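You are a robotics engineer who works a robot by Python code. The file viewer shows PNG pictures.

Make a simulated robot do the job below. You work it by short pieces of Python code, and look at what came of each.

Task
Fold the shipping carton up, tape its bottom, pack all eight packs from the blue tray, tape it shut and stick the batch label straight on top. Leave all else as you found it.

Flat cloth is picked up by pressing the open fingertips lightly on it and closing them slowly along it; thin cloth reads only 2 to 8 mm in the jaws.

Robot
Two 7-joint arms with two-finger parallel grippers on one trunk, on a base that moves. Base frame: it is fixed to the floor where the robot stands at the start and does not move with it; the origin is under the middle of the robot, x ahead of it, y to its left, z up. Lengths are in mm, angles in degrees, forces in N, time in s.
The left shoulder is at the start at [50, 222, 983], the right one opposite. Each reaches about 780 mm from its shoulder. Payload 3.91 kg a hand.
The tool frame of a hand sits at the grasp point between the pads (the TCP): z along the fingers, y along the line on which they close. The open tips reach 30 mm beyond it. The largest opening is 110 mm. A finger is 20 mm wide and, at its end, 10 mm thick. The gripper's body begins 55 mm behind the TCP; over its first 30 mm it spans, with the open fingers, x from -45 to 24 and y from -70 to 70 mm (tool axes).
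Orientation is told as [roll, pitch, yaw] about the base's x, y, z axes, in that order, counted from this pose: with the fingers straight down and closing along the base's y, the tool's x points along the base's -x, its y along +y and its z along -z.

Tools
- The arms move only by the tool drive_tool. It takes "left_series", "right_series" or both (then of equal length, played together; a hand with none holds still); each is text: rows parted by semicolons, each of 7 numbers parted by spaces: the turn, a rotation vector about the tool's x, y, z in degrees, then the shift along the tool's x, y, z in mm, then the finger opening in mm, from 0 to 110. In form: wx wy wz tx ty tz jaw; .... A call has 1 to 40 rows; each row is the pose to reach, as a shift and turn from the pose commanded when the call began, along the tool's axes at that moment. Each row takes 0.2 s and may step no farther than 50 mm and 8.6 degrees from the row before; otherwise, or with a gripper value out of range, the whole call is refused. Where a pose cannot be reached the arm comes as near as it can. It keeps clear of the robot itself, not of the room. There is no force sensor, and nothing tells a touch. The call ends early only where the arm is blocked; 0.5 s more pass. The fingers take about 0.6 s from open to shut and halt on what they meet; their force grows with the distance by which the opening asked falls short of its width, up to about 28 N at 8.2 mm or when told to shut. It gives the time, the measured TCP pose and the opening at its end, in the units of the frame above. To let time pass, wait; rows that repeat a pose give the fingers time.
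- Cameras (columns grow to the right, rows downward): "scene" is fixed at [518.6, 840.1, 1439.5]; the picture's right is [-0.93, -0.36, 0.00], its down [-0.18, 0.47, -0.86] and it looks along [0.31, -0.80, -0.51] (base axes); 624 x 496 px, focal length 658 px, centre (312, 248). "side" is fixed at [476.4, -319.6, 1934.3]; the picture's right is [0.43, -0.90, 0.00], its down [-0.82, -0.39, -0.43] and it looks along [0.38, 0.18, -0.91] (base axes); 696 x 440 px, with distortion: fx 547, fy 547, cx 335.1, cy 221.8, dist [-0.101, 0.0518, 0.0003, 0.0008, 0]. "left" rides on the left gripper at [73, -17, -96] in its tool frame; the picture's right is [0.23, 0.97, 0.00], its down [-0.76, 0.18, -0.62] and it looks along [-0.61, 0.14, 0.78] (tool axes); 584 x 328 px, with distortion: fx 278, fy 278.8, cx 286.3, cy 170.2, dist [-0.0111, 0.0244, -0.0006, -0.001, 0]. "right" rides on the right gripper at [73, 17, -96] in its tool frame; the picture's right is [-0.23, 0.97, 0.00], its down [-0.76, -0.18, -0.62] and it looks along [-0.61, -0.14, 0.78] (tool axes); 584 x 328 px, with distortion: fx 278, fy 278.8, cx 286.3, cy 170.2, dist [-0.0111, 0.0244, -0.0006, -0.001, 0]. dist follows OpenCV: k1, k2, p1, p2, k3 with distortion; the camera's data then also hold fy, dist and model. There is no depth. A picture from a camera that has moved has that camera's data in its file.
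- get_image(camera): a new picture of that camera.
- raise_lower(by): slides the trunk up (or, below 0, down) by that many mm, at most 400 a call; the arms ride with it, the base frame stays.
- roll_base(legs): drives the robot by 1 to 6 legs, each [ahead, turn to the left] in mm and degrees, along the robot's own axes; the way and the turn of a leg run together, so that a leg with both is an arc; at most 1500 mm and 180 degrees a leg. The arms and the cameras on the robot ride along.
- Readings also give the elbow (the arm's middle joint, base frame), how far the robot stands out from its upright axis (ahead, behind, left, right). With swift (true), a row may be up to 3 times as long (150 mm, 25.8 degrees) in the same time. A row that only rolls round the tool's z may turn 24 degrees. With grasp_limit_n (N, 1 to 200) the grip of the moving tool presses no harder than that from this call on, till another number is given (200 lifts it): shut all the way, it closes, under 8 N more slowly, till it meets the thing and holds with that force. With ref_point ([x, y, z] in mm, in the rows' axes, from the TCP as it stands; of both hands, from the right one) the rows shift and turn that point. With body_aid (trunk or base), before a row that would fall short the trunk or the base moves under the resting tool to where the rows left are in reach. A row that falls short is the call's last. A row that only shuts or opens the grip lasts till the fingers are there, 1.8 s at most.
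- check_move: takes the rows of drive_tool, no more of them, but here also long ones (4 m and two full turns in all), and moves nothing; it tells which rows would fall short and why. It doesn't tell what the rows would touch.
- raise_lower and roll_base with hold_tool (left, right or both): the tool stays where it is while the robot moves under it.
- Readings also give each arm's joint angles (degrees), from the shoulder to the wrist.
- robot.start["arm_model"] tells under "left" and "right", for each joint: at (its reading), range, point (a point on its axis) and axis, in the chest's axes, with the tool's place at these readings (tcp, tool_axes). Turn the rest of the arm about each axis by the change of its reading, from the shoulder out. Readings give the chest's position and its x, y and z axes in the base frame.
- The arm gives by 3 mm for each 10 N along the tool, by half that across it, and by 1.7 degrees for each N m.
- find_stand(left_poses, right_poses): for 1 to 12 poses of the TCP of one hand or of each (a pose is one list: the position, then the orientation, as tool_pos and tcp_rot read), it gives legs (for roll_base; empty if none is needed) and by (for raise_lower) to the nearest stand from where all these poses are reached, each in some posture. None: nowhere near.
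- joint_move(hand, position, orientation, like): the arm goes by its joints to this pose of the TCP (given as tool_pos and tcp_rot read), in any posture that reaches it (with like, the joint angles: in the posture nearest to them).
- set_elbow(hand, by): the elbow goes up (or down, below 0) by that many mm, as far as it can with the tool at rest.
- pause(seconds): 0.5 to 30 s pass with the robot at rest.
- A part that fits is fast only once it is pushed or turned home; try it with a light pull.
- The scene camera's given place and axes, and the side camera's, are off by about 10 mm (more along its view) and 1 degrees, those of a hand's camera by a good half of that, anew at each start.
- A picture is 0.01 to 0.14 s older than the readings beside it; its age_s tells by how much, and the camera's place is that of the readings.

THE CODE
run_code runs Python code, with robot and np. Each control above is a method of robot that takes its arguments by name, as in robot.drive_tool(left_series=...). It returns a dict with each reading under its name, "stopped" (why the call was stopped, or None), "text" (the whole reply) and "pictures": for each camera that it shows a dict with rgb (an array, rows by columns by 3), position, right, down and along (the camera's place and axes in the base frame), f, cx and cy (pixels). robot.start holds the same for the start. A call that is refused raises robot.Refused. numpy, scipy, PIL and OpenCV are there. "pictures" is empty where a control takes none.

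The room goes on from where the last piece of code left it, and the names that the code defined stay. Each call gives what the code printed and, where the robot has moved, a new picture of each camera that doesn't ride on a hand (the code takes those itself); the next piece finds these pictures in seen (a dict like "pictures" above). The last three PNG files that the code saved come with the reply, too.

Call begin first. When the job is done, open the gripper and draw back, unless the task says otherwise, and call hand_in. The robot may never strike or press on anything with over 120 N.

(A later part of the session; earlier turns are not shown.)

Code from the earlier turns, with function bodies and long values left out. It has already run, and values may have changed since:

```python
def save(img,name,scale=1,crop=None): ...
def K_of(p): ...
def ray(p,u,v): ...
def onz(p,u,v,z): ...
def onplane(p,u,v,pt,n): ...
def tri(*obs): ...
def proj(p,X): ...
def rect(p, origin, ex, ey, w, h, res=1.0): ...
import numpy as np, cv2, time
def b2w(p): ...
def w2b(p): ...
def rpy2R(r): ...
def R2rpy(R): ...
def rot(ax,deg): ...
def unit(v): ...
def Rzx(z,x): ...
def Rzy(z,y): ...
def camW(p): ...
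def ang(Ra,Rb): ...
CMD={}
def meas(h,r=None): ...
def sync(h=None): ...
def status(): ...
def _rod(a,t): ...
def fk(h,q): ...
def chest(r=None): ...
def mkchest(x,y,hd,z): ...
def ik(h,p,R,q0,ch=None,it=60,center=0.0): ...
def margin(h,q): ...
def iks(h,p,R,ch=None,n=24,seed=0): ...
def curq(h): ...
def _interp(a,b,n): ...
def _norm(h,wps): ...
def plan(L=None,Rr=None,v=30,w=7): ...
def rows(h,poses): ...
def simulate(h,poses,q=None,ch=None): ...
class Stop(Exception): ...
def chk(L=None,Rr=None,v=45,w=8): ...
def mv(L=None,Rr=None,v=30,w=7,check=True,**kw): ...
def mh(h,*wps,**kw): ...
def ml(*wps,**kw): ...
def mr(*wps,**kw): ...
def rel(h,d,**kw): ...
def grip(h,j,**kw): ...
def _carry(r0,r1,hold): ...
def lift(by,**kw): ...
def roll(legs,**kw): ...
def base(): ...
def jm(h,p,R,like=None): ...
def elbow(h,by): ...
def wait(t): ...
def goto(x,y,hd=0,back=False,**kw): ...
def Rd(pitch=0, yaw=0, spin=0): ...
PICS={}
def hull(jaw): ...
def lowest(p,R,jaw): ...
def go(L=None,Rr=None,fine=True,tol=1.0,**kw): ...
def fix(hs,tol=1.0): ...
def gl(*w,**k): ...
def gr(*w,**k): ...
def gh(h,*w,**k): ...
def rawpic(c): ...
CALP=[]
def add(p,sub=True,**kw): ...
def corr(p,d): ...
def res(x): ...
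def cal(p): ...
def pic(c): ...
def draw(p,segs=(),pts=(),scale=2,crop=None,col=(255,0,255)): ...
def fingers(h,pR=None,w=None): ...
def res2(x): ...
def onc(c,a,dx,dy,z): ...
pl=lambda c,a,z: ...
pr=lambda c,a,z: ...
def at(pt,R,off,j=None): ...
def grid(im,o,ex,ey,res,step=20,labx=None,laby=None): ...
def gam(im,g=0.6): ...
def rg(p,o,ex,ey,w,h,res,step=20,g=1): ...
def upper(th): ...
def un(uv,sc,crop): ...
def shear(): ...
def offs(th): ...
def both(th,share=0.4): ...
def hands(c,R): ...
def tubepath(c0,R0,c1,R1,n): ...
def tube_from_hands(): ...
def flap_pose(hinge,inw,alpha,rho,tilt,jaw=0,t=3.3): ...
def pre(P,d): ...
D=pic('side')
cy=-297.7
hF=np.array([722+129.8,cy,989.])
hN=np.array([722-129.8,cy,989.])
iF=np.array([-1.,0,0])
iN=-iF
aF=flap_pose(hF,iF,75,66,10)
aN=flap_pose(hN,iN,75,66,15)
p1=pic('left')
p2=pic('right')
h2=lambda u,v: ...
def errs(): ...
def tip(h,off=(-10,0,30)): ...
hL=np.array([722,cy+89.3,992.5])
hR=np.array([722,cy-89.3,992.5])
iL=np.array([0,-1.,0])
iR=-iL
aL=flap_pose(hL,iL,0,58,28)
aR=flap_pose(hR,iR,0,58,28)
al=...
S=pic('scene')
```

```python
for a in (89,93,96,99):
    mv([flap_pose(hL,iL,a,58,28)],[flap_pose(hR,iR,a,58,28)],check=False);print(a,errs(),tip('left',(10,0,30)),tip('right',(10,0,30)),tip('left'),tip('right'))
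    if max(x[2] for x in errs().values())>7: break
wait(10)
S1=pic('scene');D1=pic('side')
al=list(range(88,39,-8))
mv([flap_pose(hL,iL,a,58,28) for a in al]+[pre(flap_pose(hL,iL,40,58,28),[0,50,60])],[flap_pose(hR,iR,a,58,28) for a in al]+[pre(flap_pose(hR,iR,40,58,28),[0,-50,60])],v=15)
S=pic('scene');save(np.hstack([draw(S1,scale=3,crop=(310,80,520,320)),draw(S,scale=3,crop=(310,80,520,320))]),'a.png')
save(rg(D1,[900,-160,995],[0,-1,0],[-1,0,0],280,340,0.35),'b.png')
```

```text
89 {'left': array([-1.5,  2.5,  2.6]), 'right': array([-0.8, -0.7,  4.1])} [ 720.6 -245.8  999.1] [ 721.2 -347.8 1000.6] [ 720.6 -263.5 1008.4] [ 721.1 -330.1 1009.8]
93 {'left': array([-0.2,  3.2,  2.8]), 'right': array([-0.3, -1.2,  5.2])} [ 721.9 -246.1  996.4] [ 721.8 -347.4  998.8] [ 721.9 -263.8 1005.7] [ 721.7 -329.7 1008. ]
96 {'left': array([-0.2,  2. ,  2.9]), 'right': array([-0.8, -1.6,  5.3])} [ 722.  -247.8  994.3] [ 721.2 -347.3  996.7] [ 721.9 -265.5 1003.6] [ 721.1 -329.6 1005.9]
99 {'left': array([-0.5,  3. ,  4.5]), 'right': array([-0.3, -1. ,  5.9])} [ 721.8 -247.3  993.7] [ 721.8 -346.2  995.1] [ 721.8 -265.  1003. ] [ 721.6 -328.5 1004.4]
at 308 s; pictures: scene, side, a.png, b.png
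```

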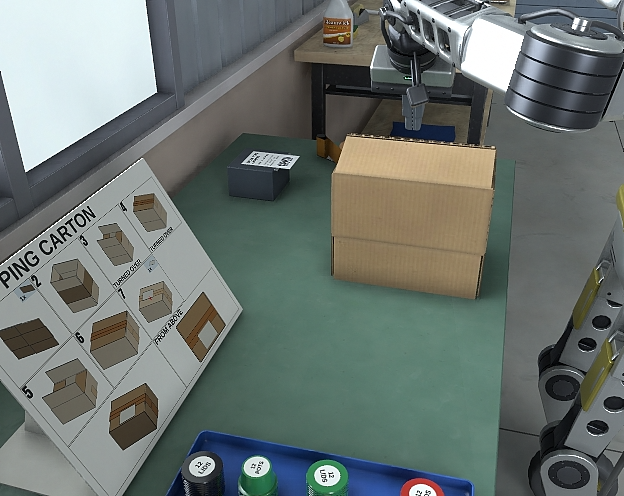

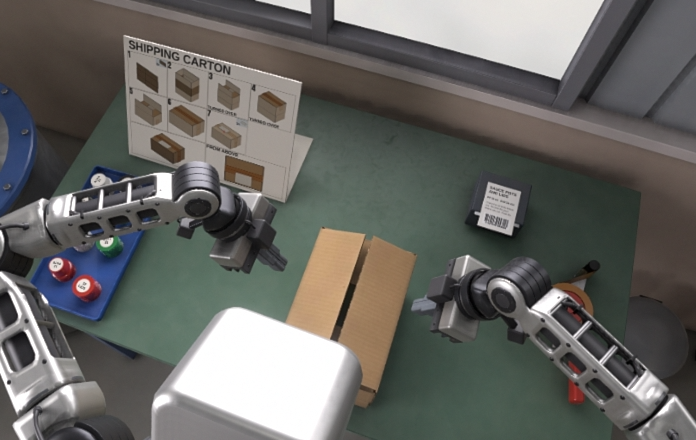

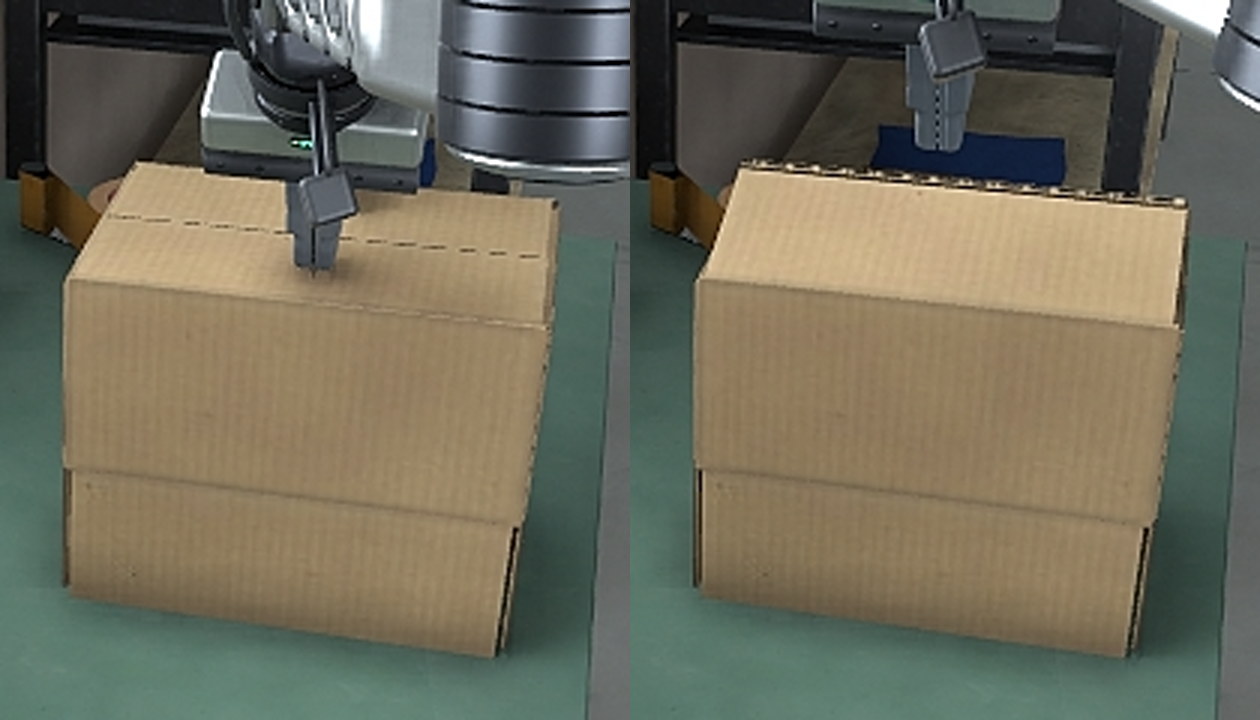

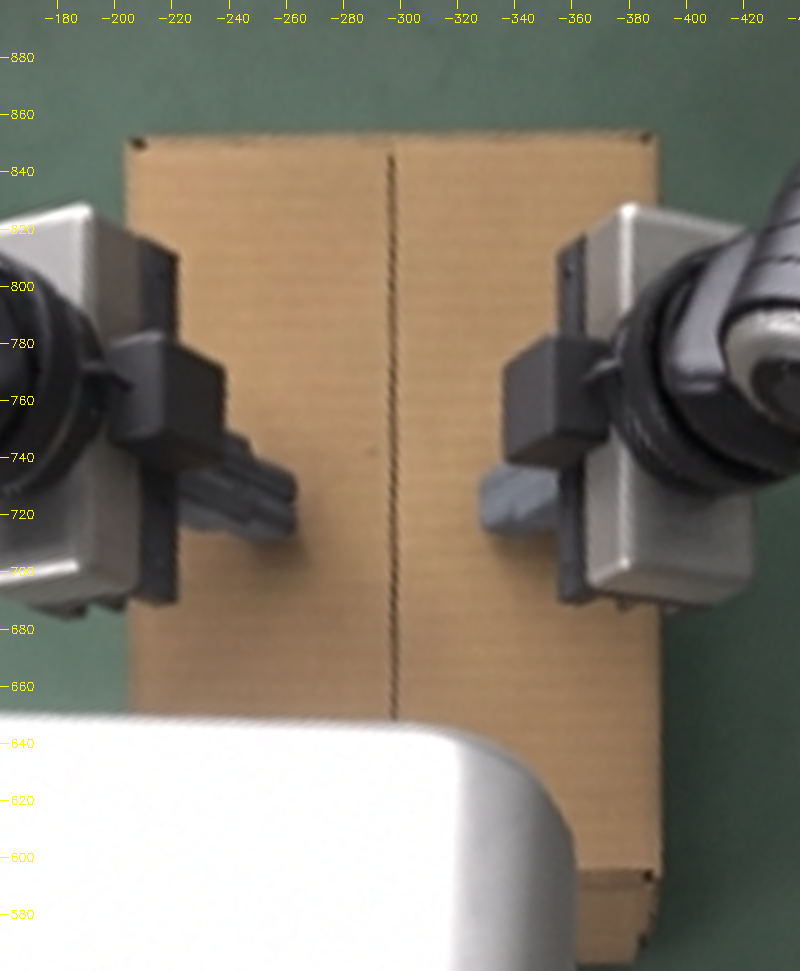

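```python
go([([700,-100,1120],Rd(0,0,45),60)],[([740,-560,1100],Rd(0,0,-45),110)],fine=False)
lift(-70)
GP=[]
for p_,R_ in [([740,-760,960],Rd(0,0,0)),([800,-720,950],Rd(5,0,80)),([840,-750,960],Rd(10,0,0)),([780,-740,940],Rd(0,0,-70))]:
    gr((p_,R_),fine=False);GP.append(pic('right'))
save(np.vstack([np.hstack([draw(GP[0],scale=2,crop=(100,0,500,250)),draw(GP[1],scale=2,crop=(100,0,500,250))]),np.hstack([draw(GP[2],scale=2,crop=(100,0,500,250)),draw(GP[3],scale=2,crop=(100,0,500,250))])]),'a.png')
save(np.hstack([rg(g,[1060,-670,820],[0,-1,0],[-1,0,0],140,380,0.4) for g in GP]),'b.png');status()
```

```text
left p [ 699.6  -99.2 1050.2] z [0.0, 0.0, -1.0] x [-0.71, 0.71, -0.0] w 60.0 err [-1.3  1.  -1.6] 0.0 q [116.6, 52.4, -105.5, 116.8, 106.6, -88.2, 17.1] elb [ 546.2  144.9 1242.2]
right p [ 781.5 -738.7  940.2] z [-0.0, -0.01, -1.0] x [-0.35, -0.94, 0.01] w 109.9 err [1.5 1.3 0.2] 0.5 q [103.3, 66.8, -114.1, 83.0, 96.5, -79.0, -55.1] elb [ 502.6 -789.3 1184.4]
t 322.1 base [ 320.1 -300. ] -0.2 chest z 1160.5 stopped None
at 322 s; pictures: scene, side, a.png, b.png
```

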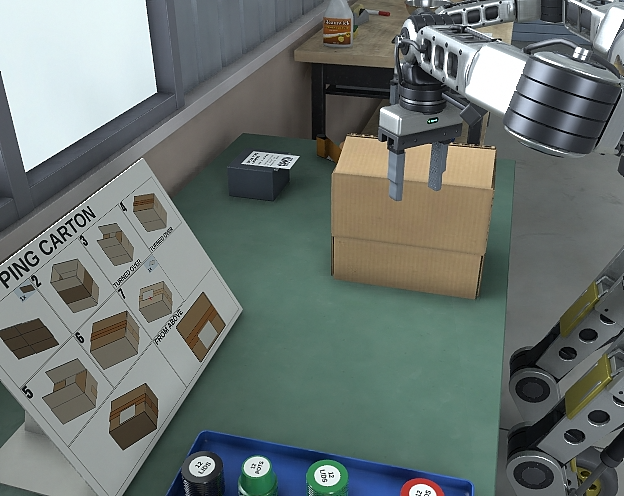

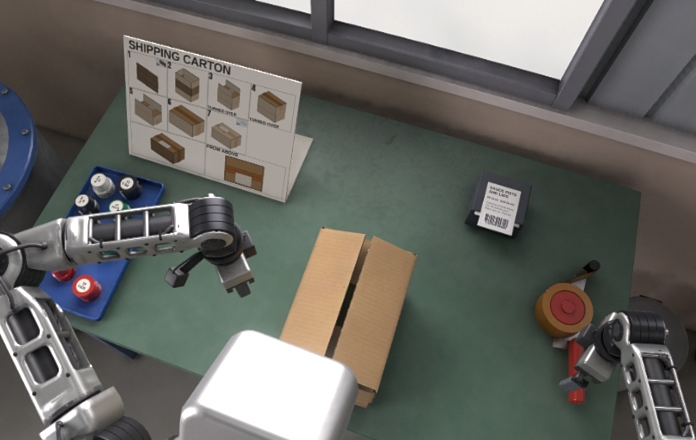

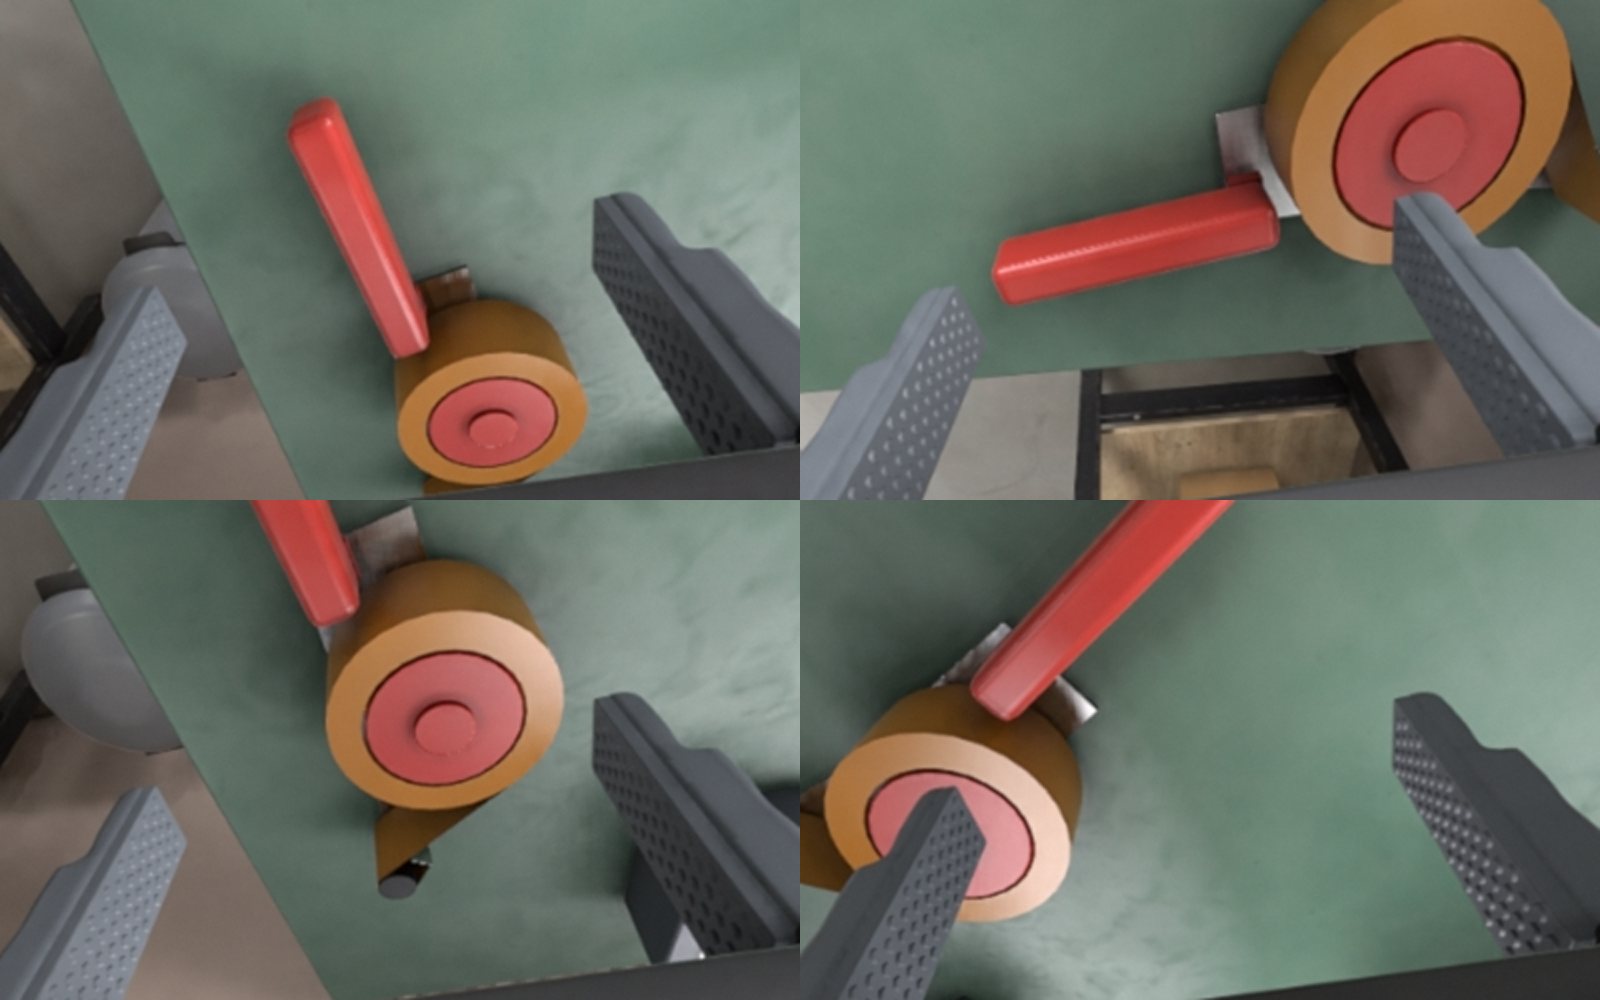

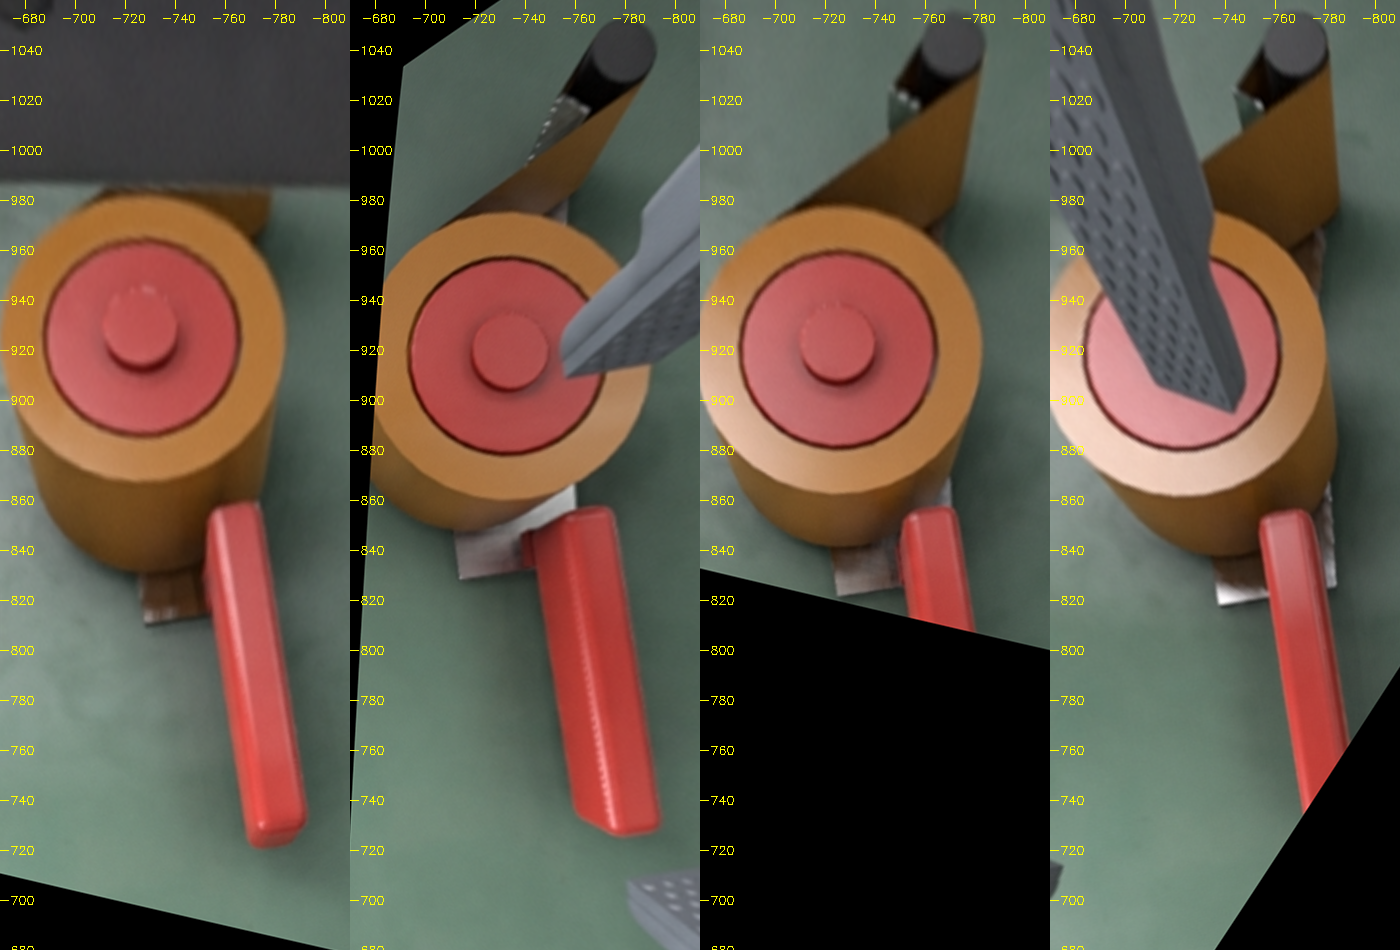

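```python
def circ(c,r,z,n=24): t=np.linspace(0,2*np.pi,n+1);return np.stack([c[0]+r*np.cos(t),c[1]+r*np.sin(t),np.full(n+1,z)],1)
GM=dict(hb=28.,h0=-165.,h1=-296.,hw=11.,hh=16.,hub=(-107,58.4),blade=(-12.4,24.7),bbase=(-20.5,15.7))
def gunmodel():
    g=GM;segs=[circ((0,0),12,25),circ((0,0),12,-24),circ(g['hub'],54,24),circ(g['hub'],54,-24)]
    for z in(-g['hh'],g['hh']): segs.append(np.array([[g['h0'],g['hb']-g['hw'],z],[g['h0'],g['hb']+g['hw'],z],[g['h1'],g['hb']+g['hw'],z],[g['h1'],g['hb']-g['hw'],z],[g['h0'],g['hb']-g['hw'],z]]))
    segs.append(np.array([[*g['bbase'],25],[*g['blade'],25],[*g['blade'],-25]]))
    return segs
def gunsegs(c,R): return [np.array(c)+s@R.T for s in gunmodel()]
Gc=np.array([1022.9,-769.5,806.]);GR=rot('z',7.7)
sg=gunsegs(Gc,GR)
save(np.vstack([np.hstack([draw(GP[0],sg,scale=2,crop=(100,0,500,250)),draw(GP[1],sg,scale=2,crop=(100,0,500,250))]),np.hstack([draw(GP[2],sg,scale=2,crop=(100,0,500,250)),draw(GP[3],sg,scale=2,crop=(100,0,500,250))])]),'a.png')
save(draw(cal(PICS['g6']),sg,scale=4,crop=(150,0,450,200)),'b.png')
save(np.hstack([rg(cal(PICS['g6']),[1050,-725,831],[0,-1,0],[-1,0,0],70,90,0.1,step=10),rg(cal(CALP[2]),[1050,-725,831],[0,-1,0],[-1,0,0],70,90,0.1,step=10)]),'c.png')
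```

```text
at 322 s; pictures: a.png, b.png, c.png
```

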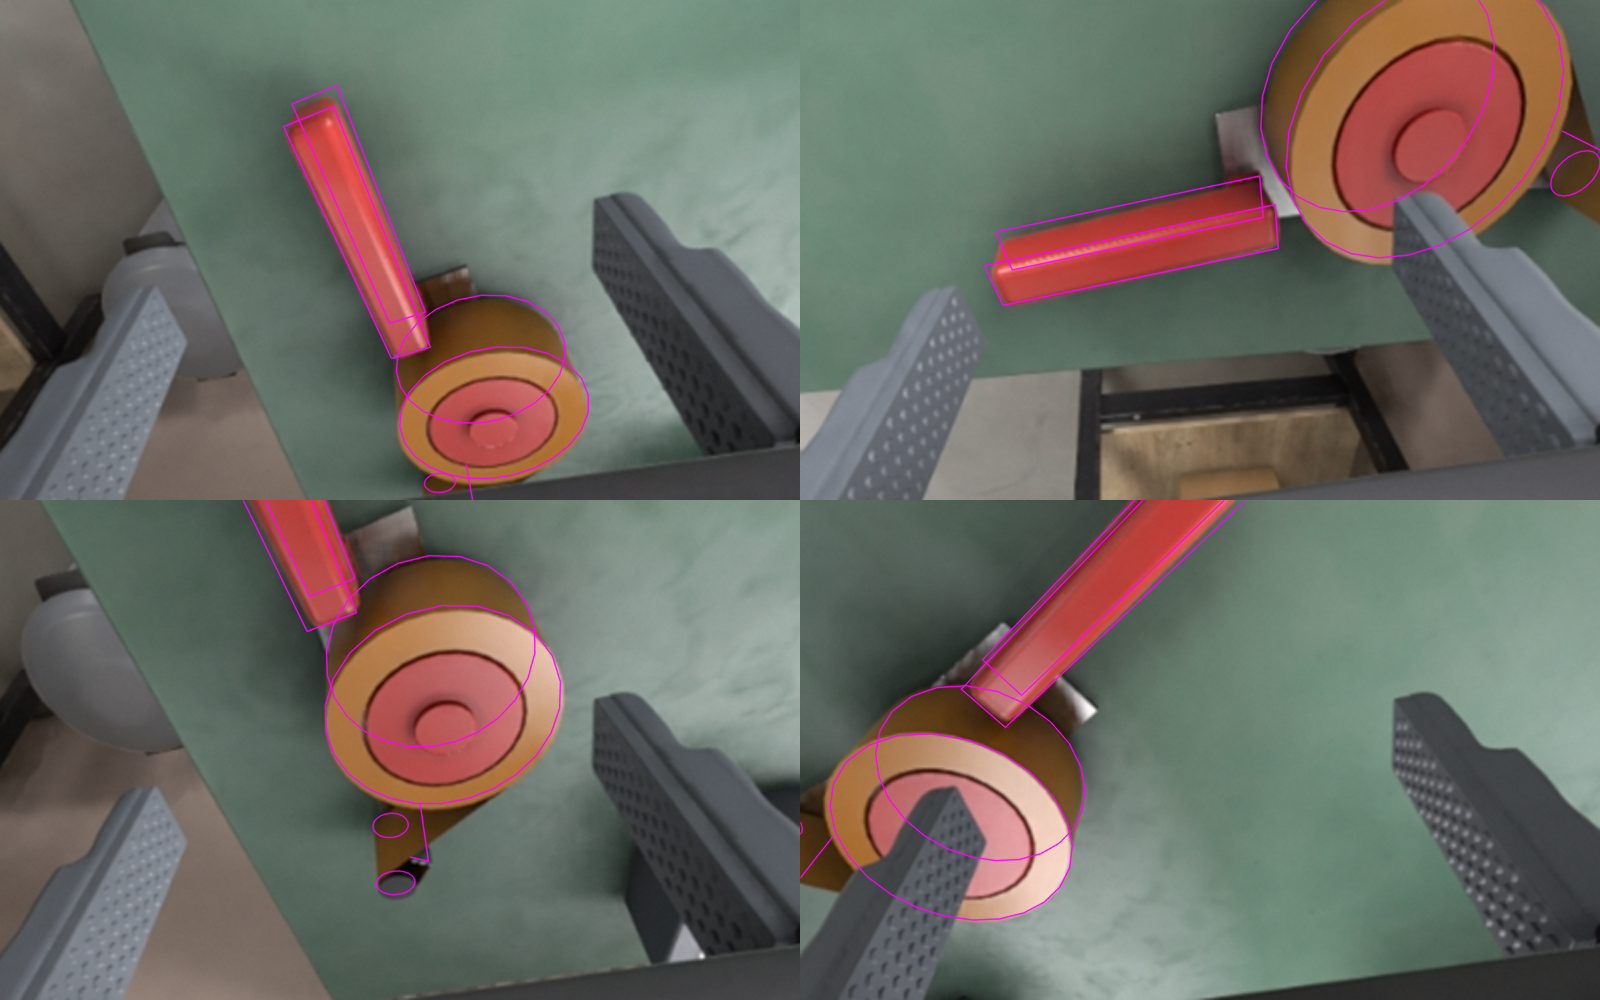

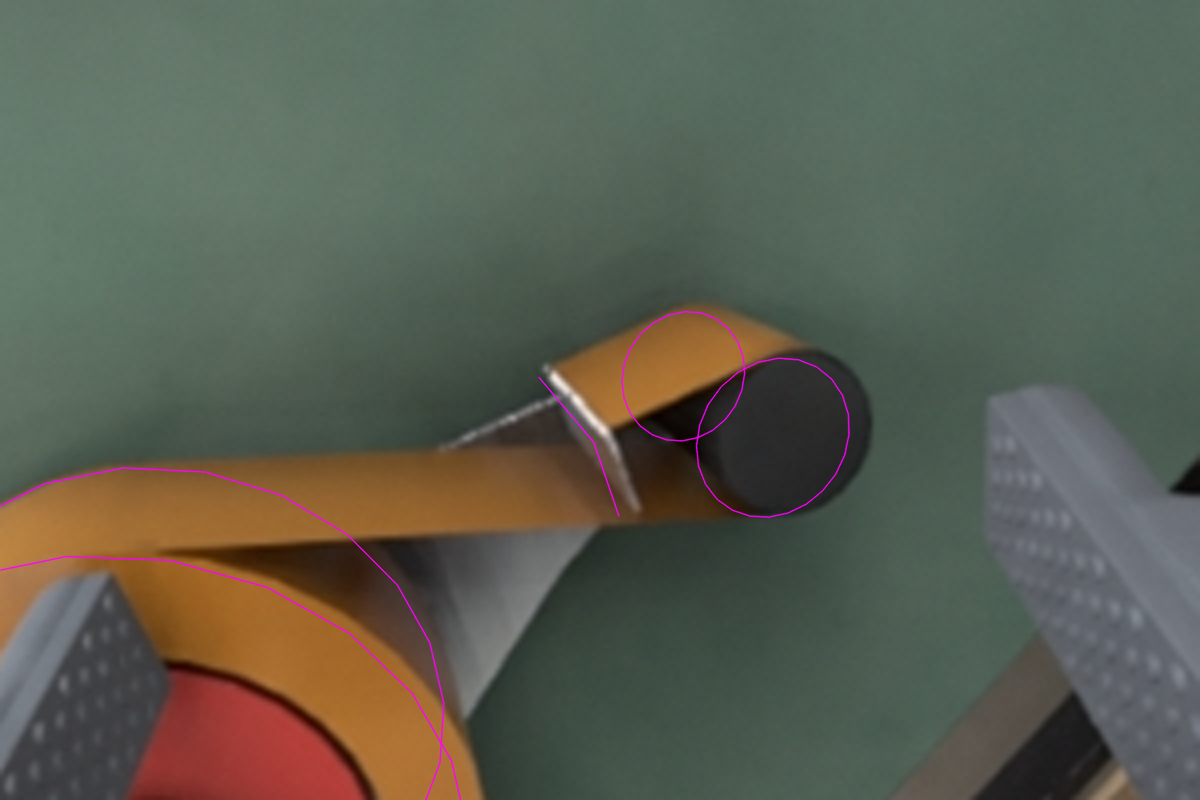

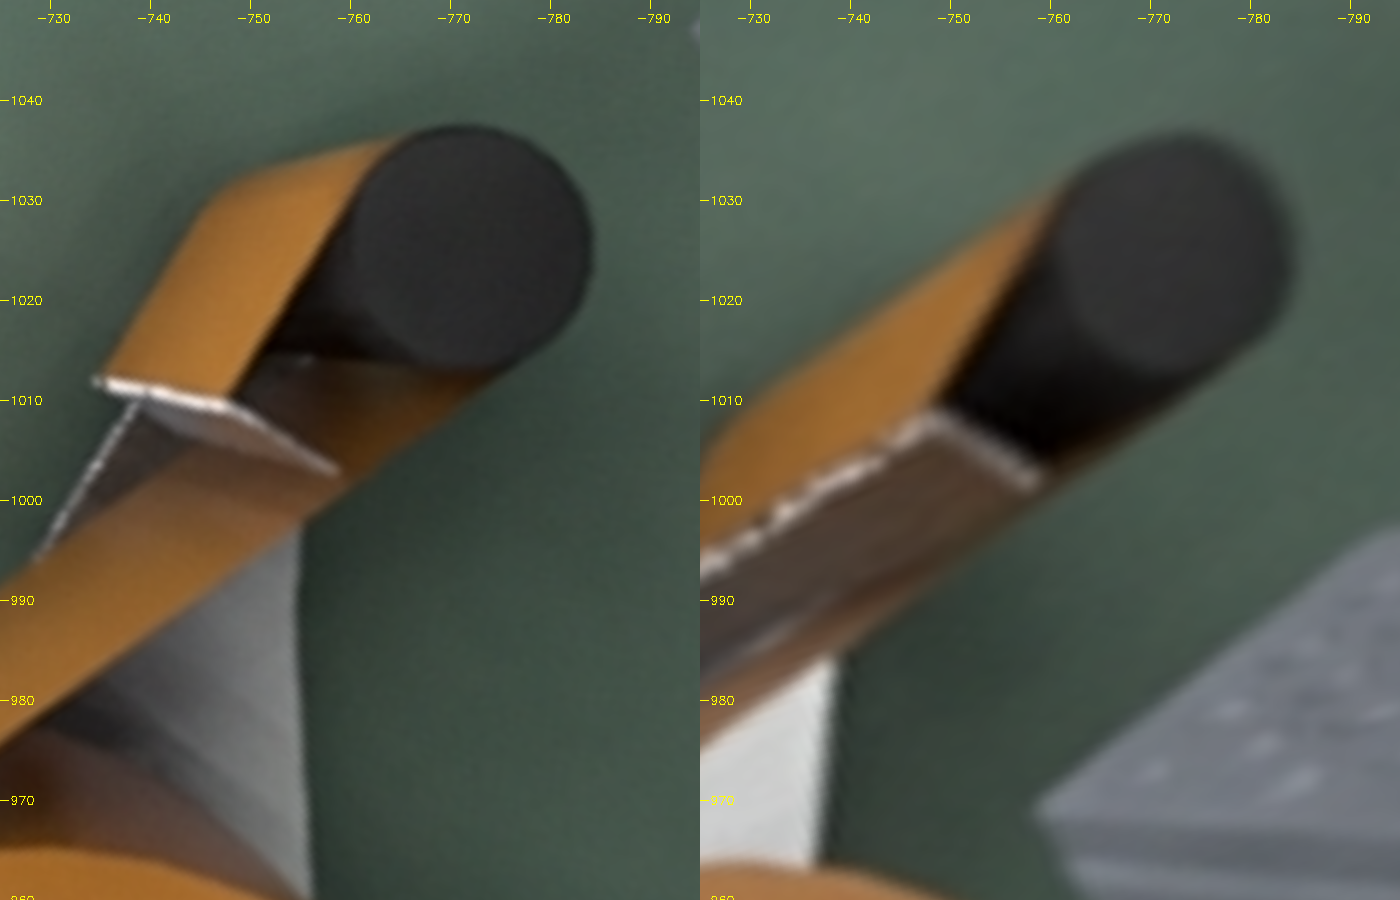

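```python
GM=dict(hb=30.6,h0=-167.,h1=-296.,hw=10.,hh=14.,hub=(-108,60),blade=(-12.1,26.2),bbase=(-20.5,16.4))
Gc=np.array([1025,-772,806.5]);GR=rot('z',7.7)
def gripG(gam_,flip,ag=-218):
    R=Rd(gam_,0,180 if flip else 0);g=np.radians(gam_)
    tipz=783.5+10*np.sin(g)-806.5
    tipc=np.array([ag,GM['hb'],0])+R[:,2]*(tipz/R[2,2])
    return tipc-30*R[:,2],R
def gunR(beta,yaw=0):
    b=np.radians(beta);a=-(np.cos(b)*np.array([0,0,1.])+np.sin(b)*np.array([-1.,0,0]));c=np.array([0,-1.,0])
    return rot('z',yaw)@np.stack([a,np.cross(c,a),c],1)
def hand_from_gun(P,Rg,G): return np.array(P,float)+Rg@G[0],Rg@G[1]
def best(h,p,R,ch,n=14):
    s=iks(h,p,R,ch,n=n);s=[o for o in s if o[0][0]>0 and o[0][2]<0]
    return s[0] if s else None
for gam_ in (45,30):
  for flip in (0,1):
    G=gripG(gam_,flip);print('gamma',gam_,'flip',flip,G[0])
    o=best('right',*hand_from_gun(Gc,GR,G),mkchest(320,-300,0,1100));print('  pick',o and (o[0],round(o[1])))
    for nm,P,be,xb in [('start',[866,-298,940],0,320),('corner',[866,-298,1006],0,320),('mid',[760,-298,1006],30,320),('mid2',[760,-298,1006],30,100),('end',[578,-298,1006],55,100),('down',[578,-298,940],55,100),('cut',[578,-298,940],20,100)]:
        o=best('right',*hand_from_gun(P,gunR(be),G),mkchest(xb,-300,0,1225));print('  ',nm,o and (o[0],round(o[1]),o[2]))
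```

```text
gamma 45 flip 0 [-223.3   30.6    5.3]
  pick (array([ 53.3,  84.8, -79.9,  94.3,  78.4, -19. ,   7.7]), 50)
   start (array([ 92.2,  17.3, -77.5,  54.9, -60.1,  74.2, -54.1]), 40, array([ 659.6, -592.1, 1240.3]))
   corner (array([ 99.7,  14.3, -77.6,  48.1, -56.5,  80.1, -53. ]), 35, array([ 658.3, -576.7, 1278.8]))
   mid (array([ 154.8,   33.2, -133.6,  132.3,  -62. ,   10.7,  -22.4]), 12, array([ 491.8, -672.8, 1451.8]))
   mid2 (array([ 82.5,  22.9, -56.6,  79. , -92.9,  67. , -51.6]), 46, array([ 429.6, -622.8, 1199.4]))
   end None
   down None
   cut (array([ 91.3,  41.3, -79.3, 114.6, -86.8,  51.8, -23.9]), 29, array([ 386.3, -704. , 1234.1]))
gamma 45 flip 1 [-223.3   30.6    5.3]
  pick (array([   2.5,   78. ,  -20.4,   94.3, -105.3,   28.6,    2. ]), 50)
   start (array([ 79.2,  10.6, -46. ,  54.9,  91.1, -88.4, -50.2]), 27, array([ 662.6, -562.6, 1183.6]))
   corner (array([ 116.5,   11.7, -120.2,   48.2,  -14.2,   70.1,  112.5]), 27, array([ 638.3, -565.8, 1347.8]))
   mid (array([ 135.4,   43.2, -112.6,  132.3,   95.2,  -28.8,   -6.4]), 12, array([ 536.6, -712.5, 1383.2]))
   mid2 (array([107.9,  28.3, -97.6,  79.1, -59.6,  43.5, 121.4]), 49, array([ 409.2, -645.8, 1305.7]))
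   end None
   down None
   cut (array([ 63.6,  29.3, -45.4, 114.6,  77.8, -78. , -26.1]), 29, array([ 395.1, -655.2, 1119.1]))
gamma 30 flip 0 [-222.6   30.6    8. ]
  pick (array([ 22.3,  73.7, -30.5,  89.8,  74.6, -52.8,   0.5]), 54)
   start (array([ 73.7,  15.5, -45.6,  58.7, -76.4,  78.8, -55.2]), 36, array([ 652.9, -588. , 1157. ]))
   corner (array([ 82.2,  14.4, -46.2,  54.9, -73.5,  82. , -51.4]), 33, array([ 661.1, -582. , 1199.3]))
   mid (array([ 141.1,   44.9, -129.4,  132.5,  150.2,   -6. ,  111.7]), 11, array([ 519.2, -721.2, 1389.7]))
   mid2 (array([ 73.6,  22.2, -46.3,  76.2, -83.8,  64.5, -65.5]), 45, array([ 423.5, -621.2, 1158.8]))
   end None
   down None
   cut (array([ 55.5,  33.7, -41.9, 114. , -92.5,  64. , -38. ]), 30, array([ 368.8, -676. , 1092.9]))
gamma 30 flip 1 [-222.6   30.6    8. ]
  pick (array([  22.5,   73.9,  -30.9,   89.8, -105.2,   52.6,    0.5]), 54)
   start (array([ 70.9,  12.5, -37.4,  58.7,  96.2, -82.9, -54.4]), 32, array([ 652.3, -574.5, 1144.1]))
   corner (array([ 112.1,   19. , -115.9,   54.9,   -5.6,   62.7,  104.5]), 31, array([ 639.5, -602. , 1324.9]))
   mid (array([ 51.7,  26.8, -28.5, 132.6,  76.7, -77.9, -26.6]), 11, array([ 592.6, -648. , 1071.4]))
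   mid2 (array([ 68.9,  17.2, -36.1,  76.2,  87.6, -71.3, -65.2]), 40, array([ 424.4, -599.1, 1136.7]))
   end None
   down None
   cut (array([ 51.5,  29.4, -36.1, 114. ,  84.2, -69.7, -38.4]), 30, array([ 367.5, -658.2, 1072.7]))
at 322 s; pictures: none, as the robot has not moved
```

```python
G=gripG(45,0);pg,Rg_=hand_from_gun(Gc,GR,G);print(pg,lowest(pg,Rg_,44),(pg+hull(44)@Rg_.T)[-6:])
gr(([760,-770,960],Rd(15,5,0),44),(pg-Rg_[:,2]*40+[0,0,70],Rg_,44))
gr((pg-Rg_[:,2]*15+[0,0,22],Rg_,44),v=15)
p1=pic('right');status()
mr((pg,Rg_,44),v=8);p2=pic('right');print(errs())
sg=gunsegs(Gc,GR)
save(np.vstack([draw(p1,sg),draw(p2,sg)]),'a.png')
```

```text
[ 799.6 -771.6  811.8] [ 816.6 -791.5  783.5] [[ 665.8 -789.7  812.5]
 [ 661.1 -755.   812.5]
 [ 670.5 -824.4  812.5]
 [ 690.1 -769.2  816.7]
 [ 694.7 -802.9  816.7]
 [ 649.  -792.   829.5]]
left p [ 699.4  -99.4 1050.3] z [0.0, 0.0, -1.0] x [-0.71, 0.71, -0.0] w 60.0 err [-1.4  0.9 -1.5] 0.0 q [116.2, 52.4, -105.7, 117.0, 106.1, -87.8, 17.1] elb [ 545.8  141.7 1245.7]
right p [ 789.9 -773.9  844.9] z [0.7, 0.1, -0.71] x [-0.7, -0.09, -0.71] w 44.1 err [ 0.8 -0.9  0.5] 0.2 q [84.5, 82.6, -120.5, 92.5, 73.9, -9.4, 15.6] elb [ 423.  -816.3 1149.3]
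t 328.4 base [ 320.1 -300. ] -0.2 chest z 1164.1 stopped None
{'left': array([-1.5,  1. , -1.5]), 'right': array([ 0.2, -1.2,  1.5])}
at 330 s; pictures: scene, side, a.png
```

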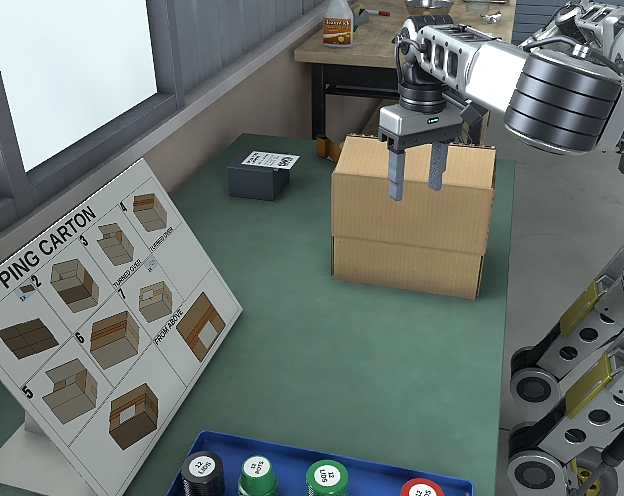

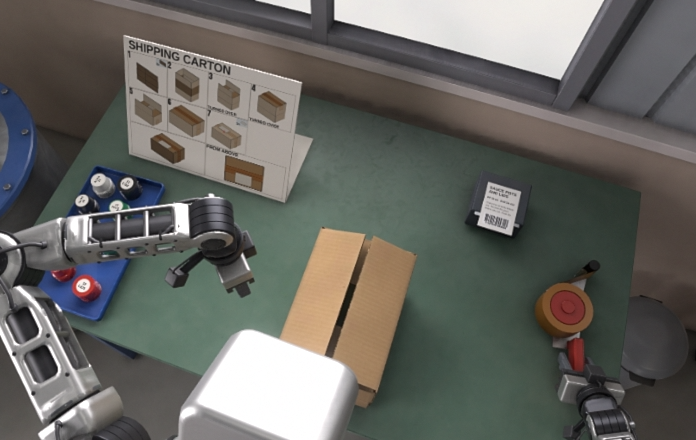

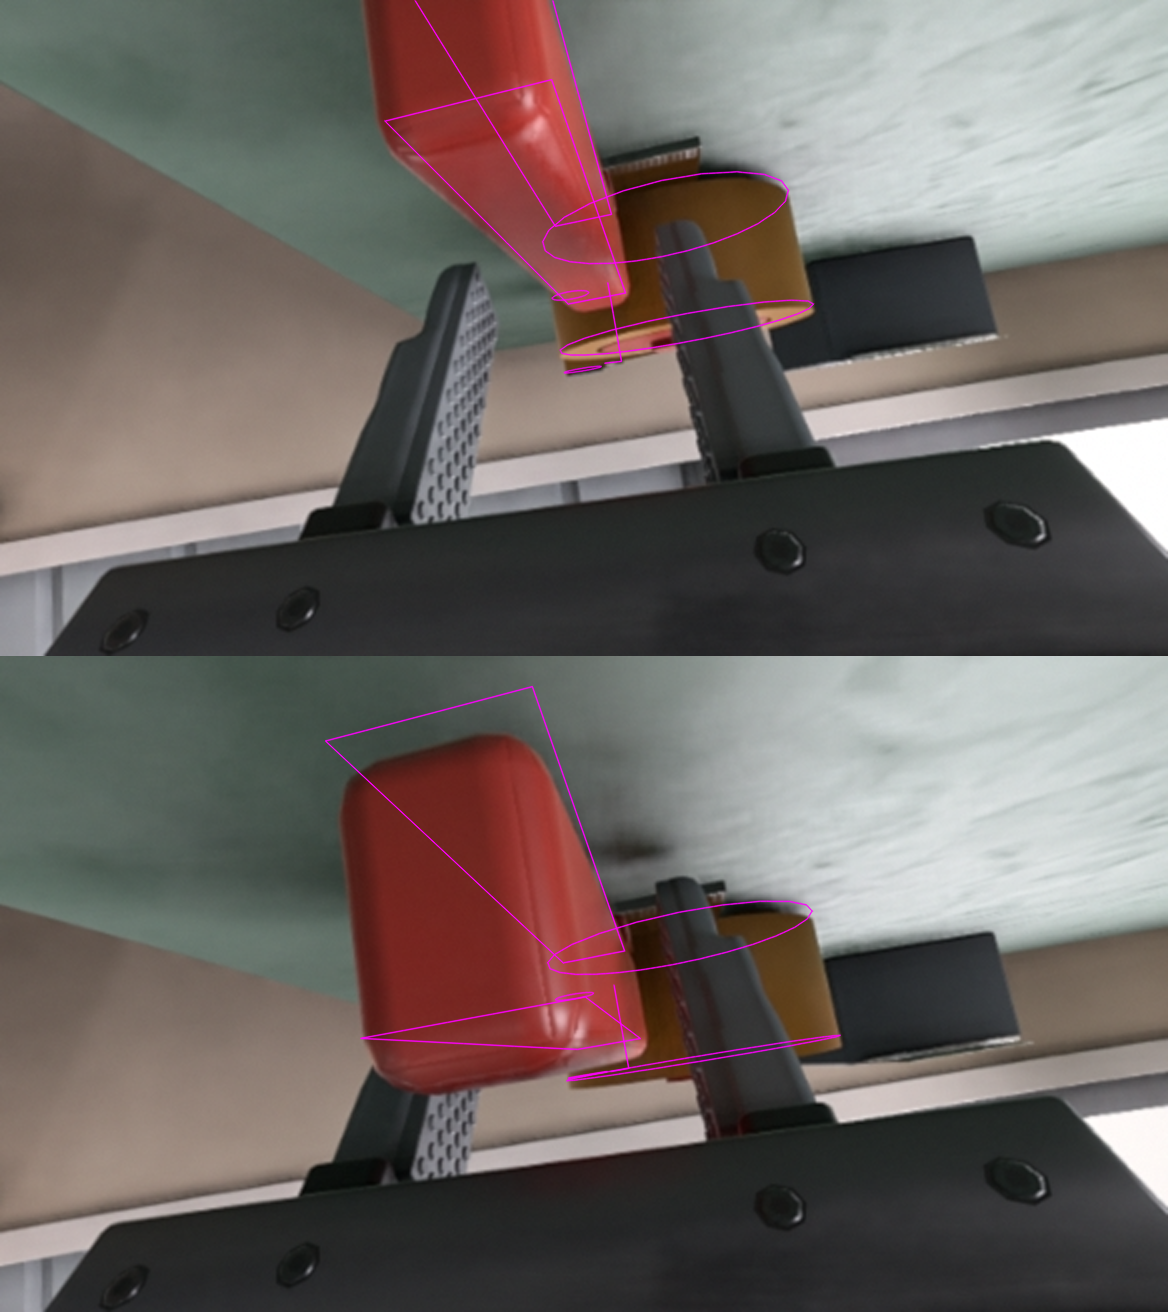

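```python
print(grip('right',0));wait(0.5);p1=pic('right')
Gc=np.array([1025,-772,808.]);
pm,Rm=meas('right');GG=(GR.T@(pm-Gc),GR.T@Rm)   # hand in gun frame, as gripped
print(GG[0],ang(GG[1],G[1]));GPICK=(pm.copy(),Rm.copy())
mr((CMD['right'][0]+[0,0,30],),v=6);wait(1);p2=pic('right');status()
save(np.vstack([draw(p1,crop=(120,0,520,260)),draw(p2,crop=(120,0,520,260))]),'a.png')
```

```text
21.7
[-223.1   29.2    5.2] 0.17801976151249094
left p [ 699.7  -99.5 1050.2] z [0.0, 0.0, -1.0] x [-0.71, 0.71, -0.0] w 60.0 err [-1.1  0.7 -1.6] 0.0 q [116.2, 52.4, -105.7, 117.0, 106.1, -87.8, 17.1] elb [ 545.8  141.7 1245.7]
right p [ 799.7 -772.7  841.9] z [0.7, 0.09, -0.71] x [-0.7, -0.1, -0.7] w 21.7 err [ 0.1 -1.1  0.1] 0.2 q [83.7, 80.4, -119.8, 90.4, 75.8, -9.5, 14.6] elb [ 437.3 -817.6 1145.1]
t 334.3 base [ 320.1 -300. ] -0.2 chest z 1164.1 stopped None
at 334 s; pictures: scene, side, a.png
```

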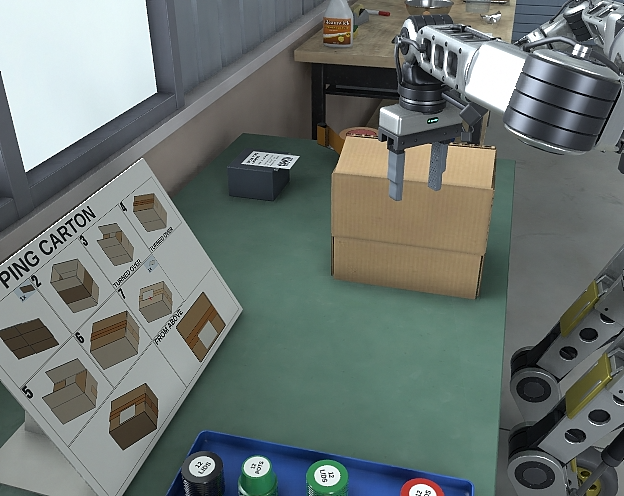

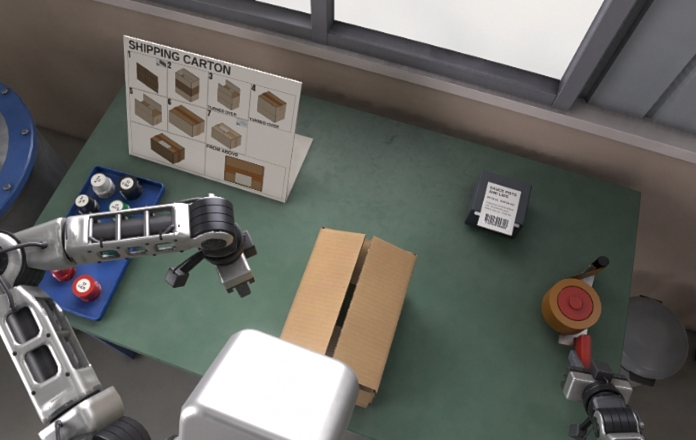

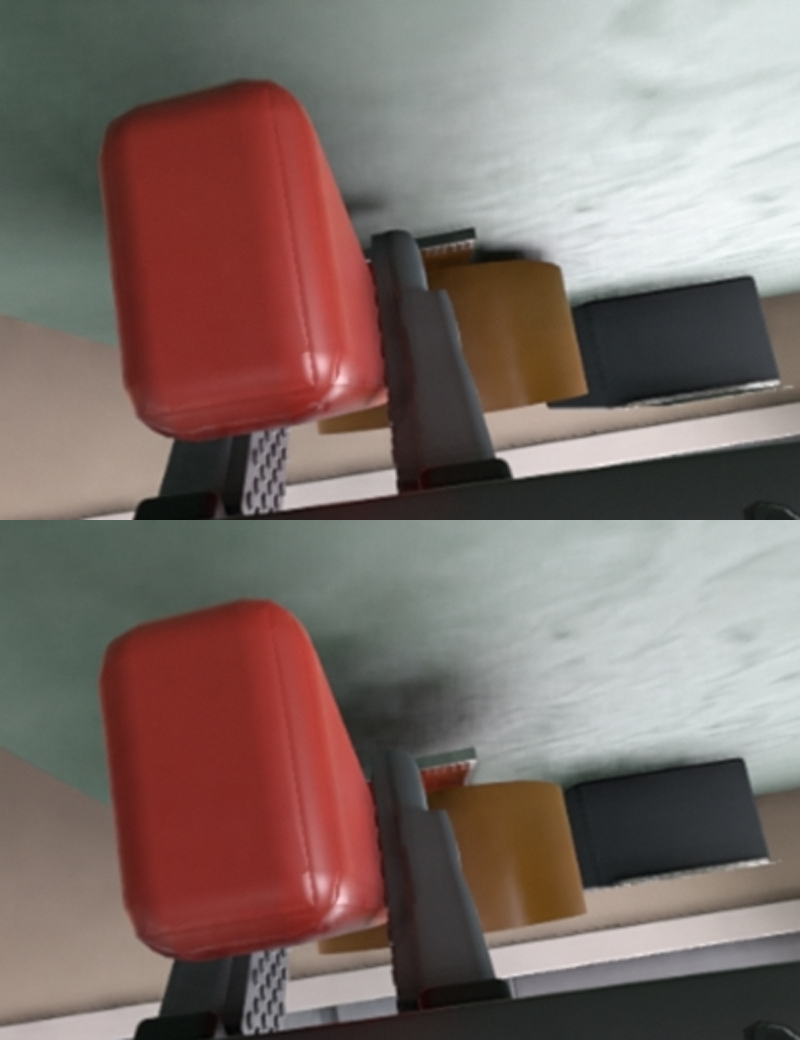

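```python
def gun_now(cmd=False):
    p,R=CMD['right'] if cmd else meas('right');Rg=R@GG[1].T;return p-Rg@GG[0],Rg
def gpose(P,beta,yaw=0): return hand_from_gun(P,gunR(beta,yaw),GG)
gl(([700,-20,1100],Rd(0,0,0),60),fine=False)
gr(([760,-740,1100],),v=20,fine=False)
lift(60);status()
tp,tR=gpose([820,-560,1060],0)
for o in iks('right',tp,tR,n=30): print(o)
```

```text
left p [ 702.1  -19.1 1158.2] z [-0.0, -0.0, -1.0] x [-1.0, 0.0, 0.0] w 60.0 err [0. 0. 0.] 0.0 q [124.8, 63.5, -107.3, 112.0, 109.7, -97.6, 47.4] elb [ 497.4  175.8 1303. ]
right p [ 760.4 -739.8 1159.7] z [0.7, 0.09, -0.71] x [-0.7, -0.1, -0.7] w 21.7 err [0. 0. 0.] 0.0 q [107.9, 96.5, -92.3, 113.2, 86.7, -60.9, 10.7] elb [ 359.2 -820.9 1220.5]
t 340.6 base [ 320.1 -300. ] -0.2 chest z 1223.5 stopped None
(array([ 122.9,   42.1, -114.6,   51. ,  -25.7,   95.4,  -75.9]), 19.598943739595967, array([ 570.2, -709.7, 1342.6]))
(array([111.1,  43.8, -87.7,  51. , -43.3, 100.5, -68.4]), 14.47179785244927, array([ 582.9, -715.2, 1306.2]))
(array([ 97.6,  40.6, -56.1,  51. , -64.1, 109.3, -61.8]), 5.741673348905238, array([ 603.3, -704.4, 1265.8]))
(array([  97.1,   40.3,  -54.5,   51. ,  114.9, -109.8,  118.4]), 5.209743805254817, array([ 604.4, -703.4, 1264. ]))
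(array([-54.5, 138.9,  58.8,  51. , 158.9, -94.5, 101.9]), 5.1182556216913895, array([ 567.7, -706.3, 1351.6]))
(array([ 132.4,    3.5,  140.8,   51. ,   65.5,  109.9, -115.4]), 5.051569121591456, array([ 599.3, -554.1, 1411.6]))
(array([ 132.8,    3.9,  142. ,   51. , -115.6, -109.4,   64.9]), 5.049050606605164, array([ 598.1, -556.1, 1412.7]))
at 341 s; pictures: scene, side
```

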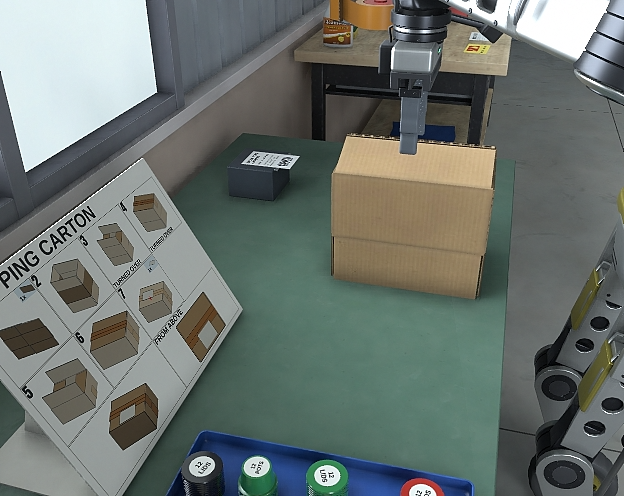

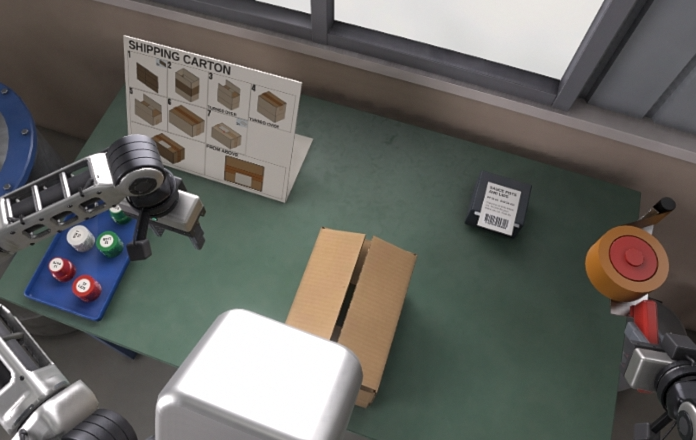

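```python
tp,tR=gpose([800,-520,1000],10)
q1,e,el=ik('right',tp,tR,[105,40,-85,65,-50,85,-60]);print(q1,e)
q0=curq('right');cp,cR=chest()
for k in range(11):
    q=q0+(q1-q0)*k/10;x_,R_,P,A=fk('right',q);p=cp+cR@x_;R=cR@R_;Rg=R@GG[1].T;c=p-Rg@GG[0]
    print(k,'tcp',p,'roller',c,'hub',c+Rg@[-108,60,0],'off line',np.linalg.norm(np.cross(p-meas('right')[0],unit(tp-meas('right')[0]))).round())
```

```text
[103.   62.3 -82.3  90.8 -49.3  77.9 -61.7] 0.07013245561721654
0 tcp [ 760.6 -739.7 1159.1] roller [ 985.6 -739.  1152.3] hub [ 870.6 -693.9 1153.1] off line 1.0
1 tcp [ 810.4 -751.  1211.5] roller [1025.7 -722.3 1270.6] hub [ 914.2 -694.  1225.3] off line 72.0
2 tcp [ 844.2 -743.8 1271.2] roller [1029.2 -667.4 1374.1] hub [ 935.  -670.  1294.1] off line 134.0
3 tcp [ 861.1 -717.2 1327.2] roller [1002.5 -584.5 1441.5] hub [ 935.7 -626.1 1346.2] off line 178.0
4 tcp [ 862.9 -674.7 1369.2] roller [ 956.2 -491.  1459.7] hub [ 921.8 -571.  1372.1] off line 201.0
5 tcp [ 853.3 -623.6 1389.8] roller [ 902.9 -407.3 1427. ] hub [ 899.8 -515.9 1368.3] off line 199.0
6 tcp [ 837.2 -573.2 1386. ] roller [ 854.1 -351.3 1352.3] hub [ 876.5 -471.8 1337. ] off line 175.0
7 tcp [ 819.6 -532.7 1359.9] roller [ 818.1 -334.9 1252.6] hub [ 857.1 -447.4 1285.4] off line 134.0
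8 tcp [ 804.7 -509.5 1318. ] roller [ 798.5 -361.7 1148.4] hub [ 844.6 -447.7 1224.2] off line 85.0
9 tcp [ 794.8 -507.1 1269.6] roller [ 794.1 -427.  1059.3] hub [ 839.7 -473.  1164.5] off line 38.0
10 tcp [ 789.9 -525.2 1224.7] roller [ 800. -520. 1000.] hub [ 840.3 -520.  1116.7] off line 0.0
at 341 s; pictures: none, as the robot has not moved
```

```python
tp,tR=gpose([800,-540,1020],10)
q1,e,el=ik('right',tp,tR,q1);print(q1,e)
jm('right',tp,tR,like=q1);status()
c,Rg=gun_now();print(c);sg=gunsegs(c,Rg)
S=pic('scene');D=pic('side');p2=pic('right')
save(np.hstack([draw(S,sg,scale=4,crop=(300,0,460,160)),draw(D,sg,scale=4,crop=(420,240,580,400))]),'a.png');save(draw(p2,crop=(120,0,520,260)),'b.png')
```

```text
[105.   62.5 -81.3  86.9 -48.2  82.6 -62.9] 0.007904823488681292
Traceback (most recent call last):
  File "code66", line 4, in <module>
    jm('right',tp,tR,like=q1);status()
    ~~^^^^^^^^^^^^^^^^^^^^^^^
Refused: it found no way there; nothing moved
at 341 s; pictures: scene, side
```

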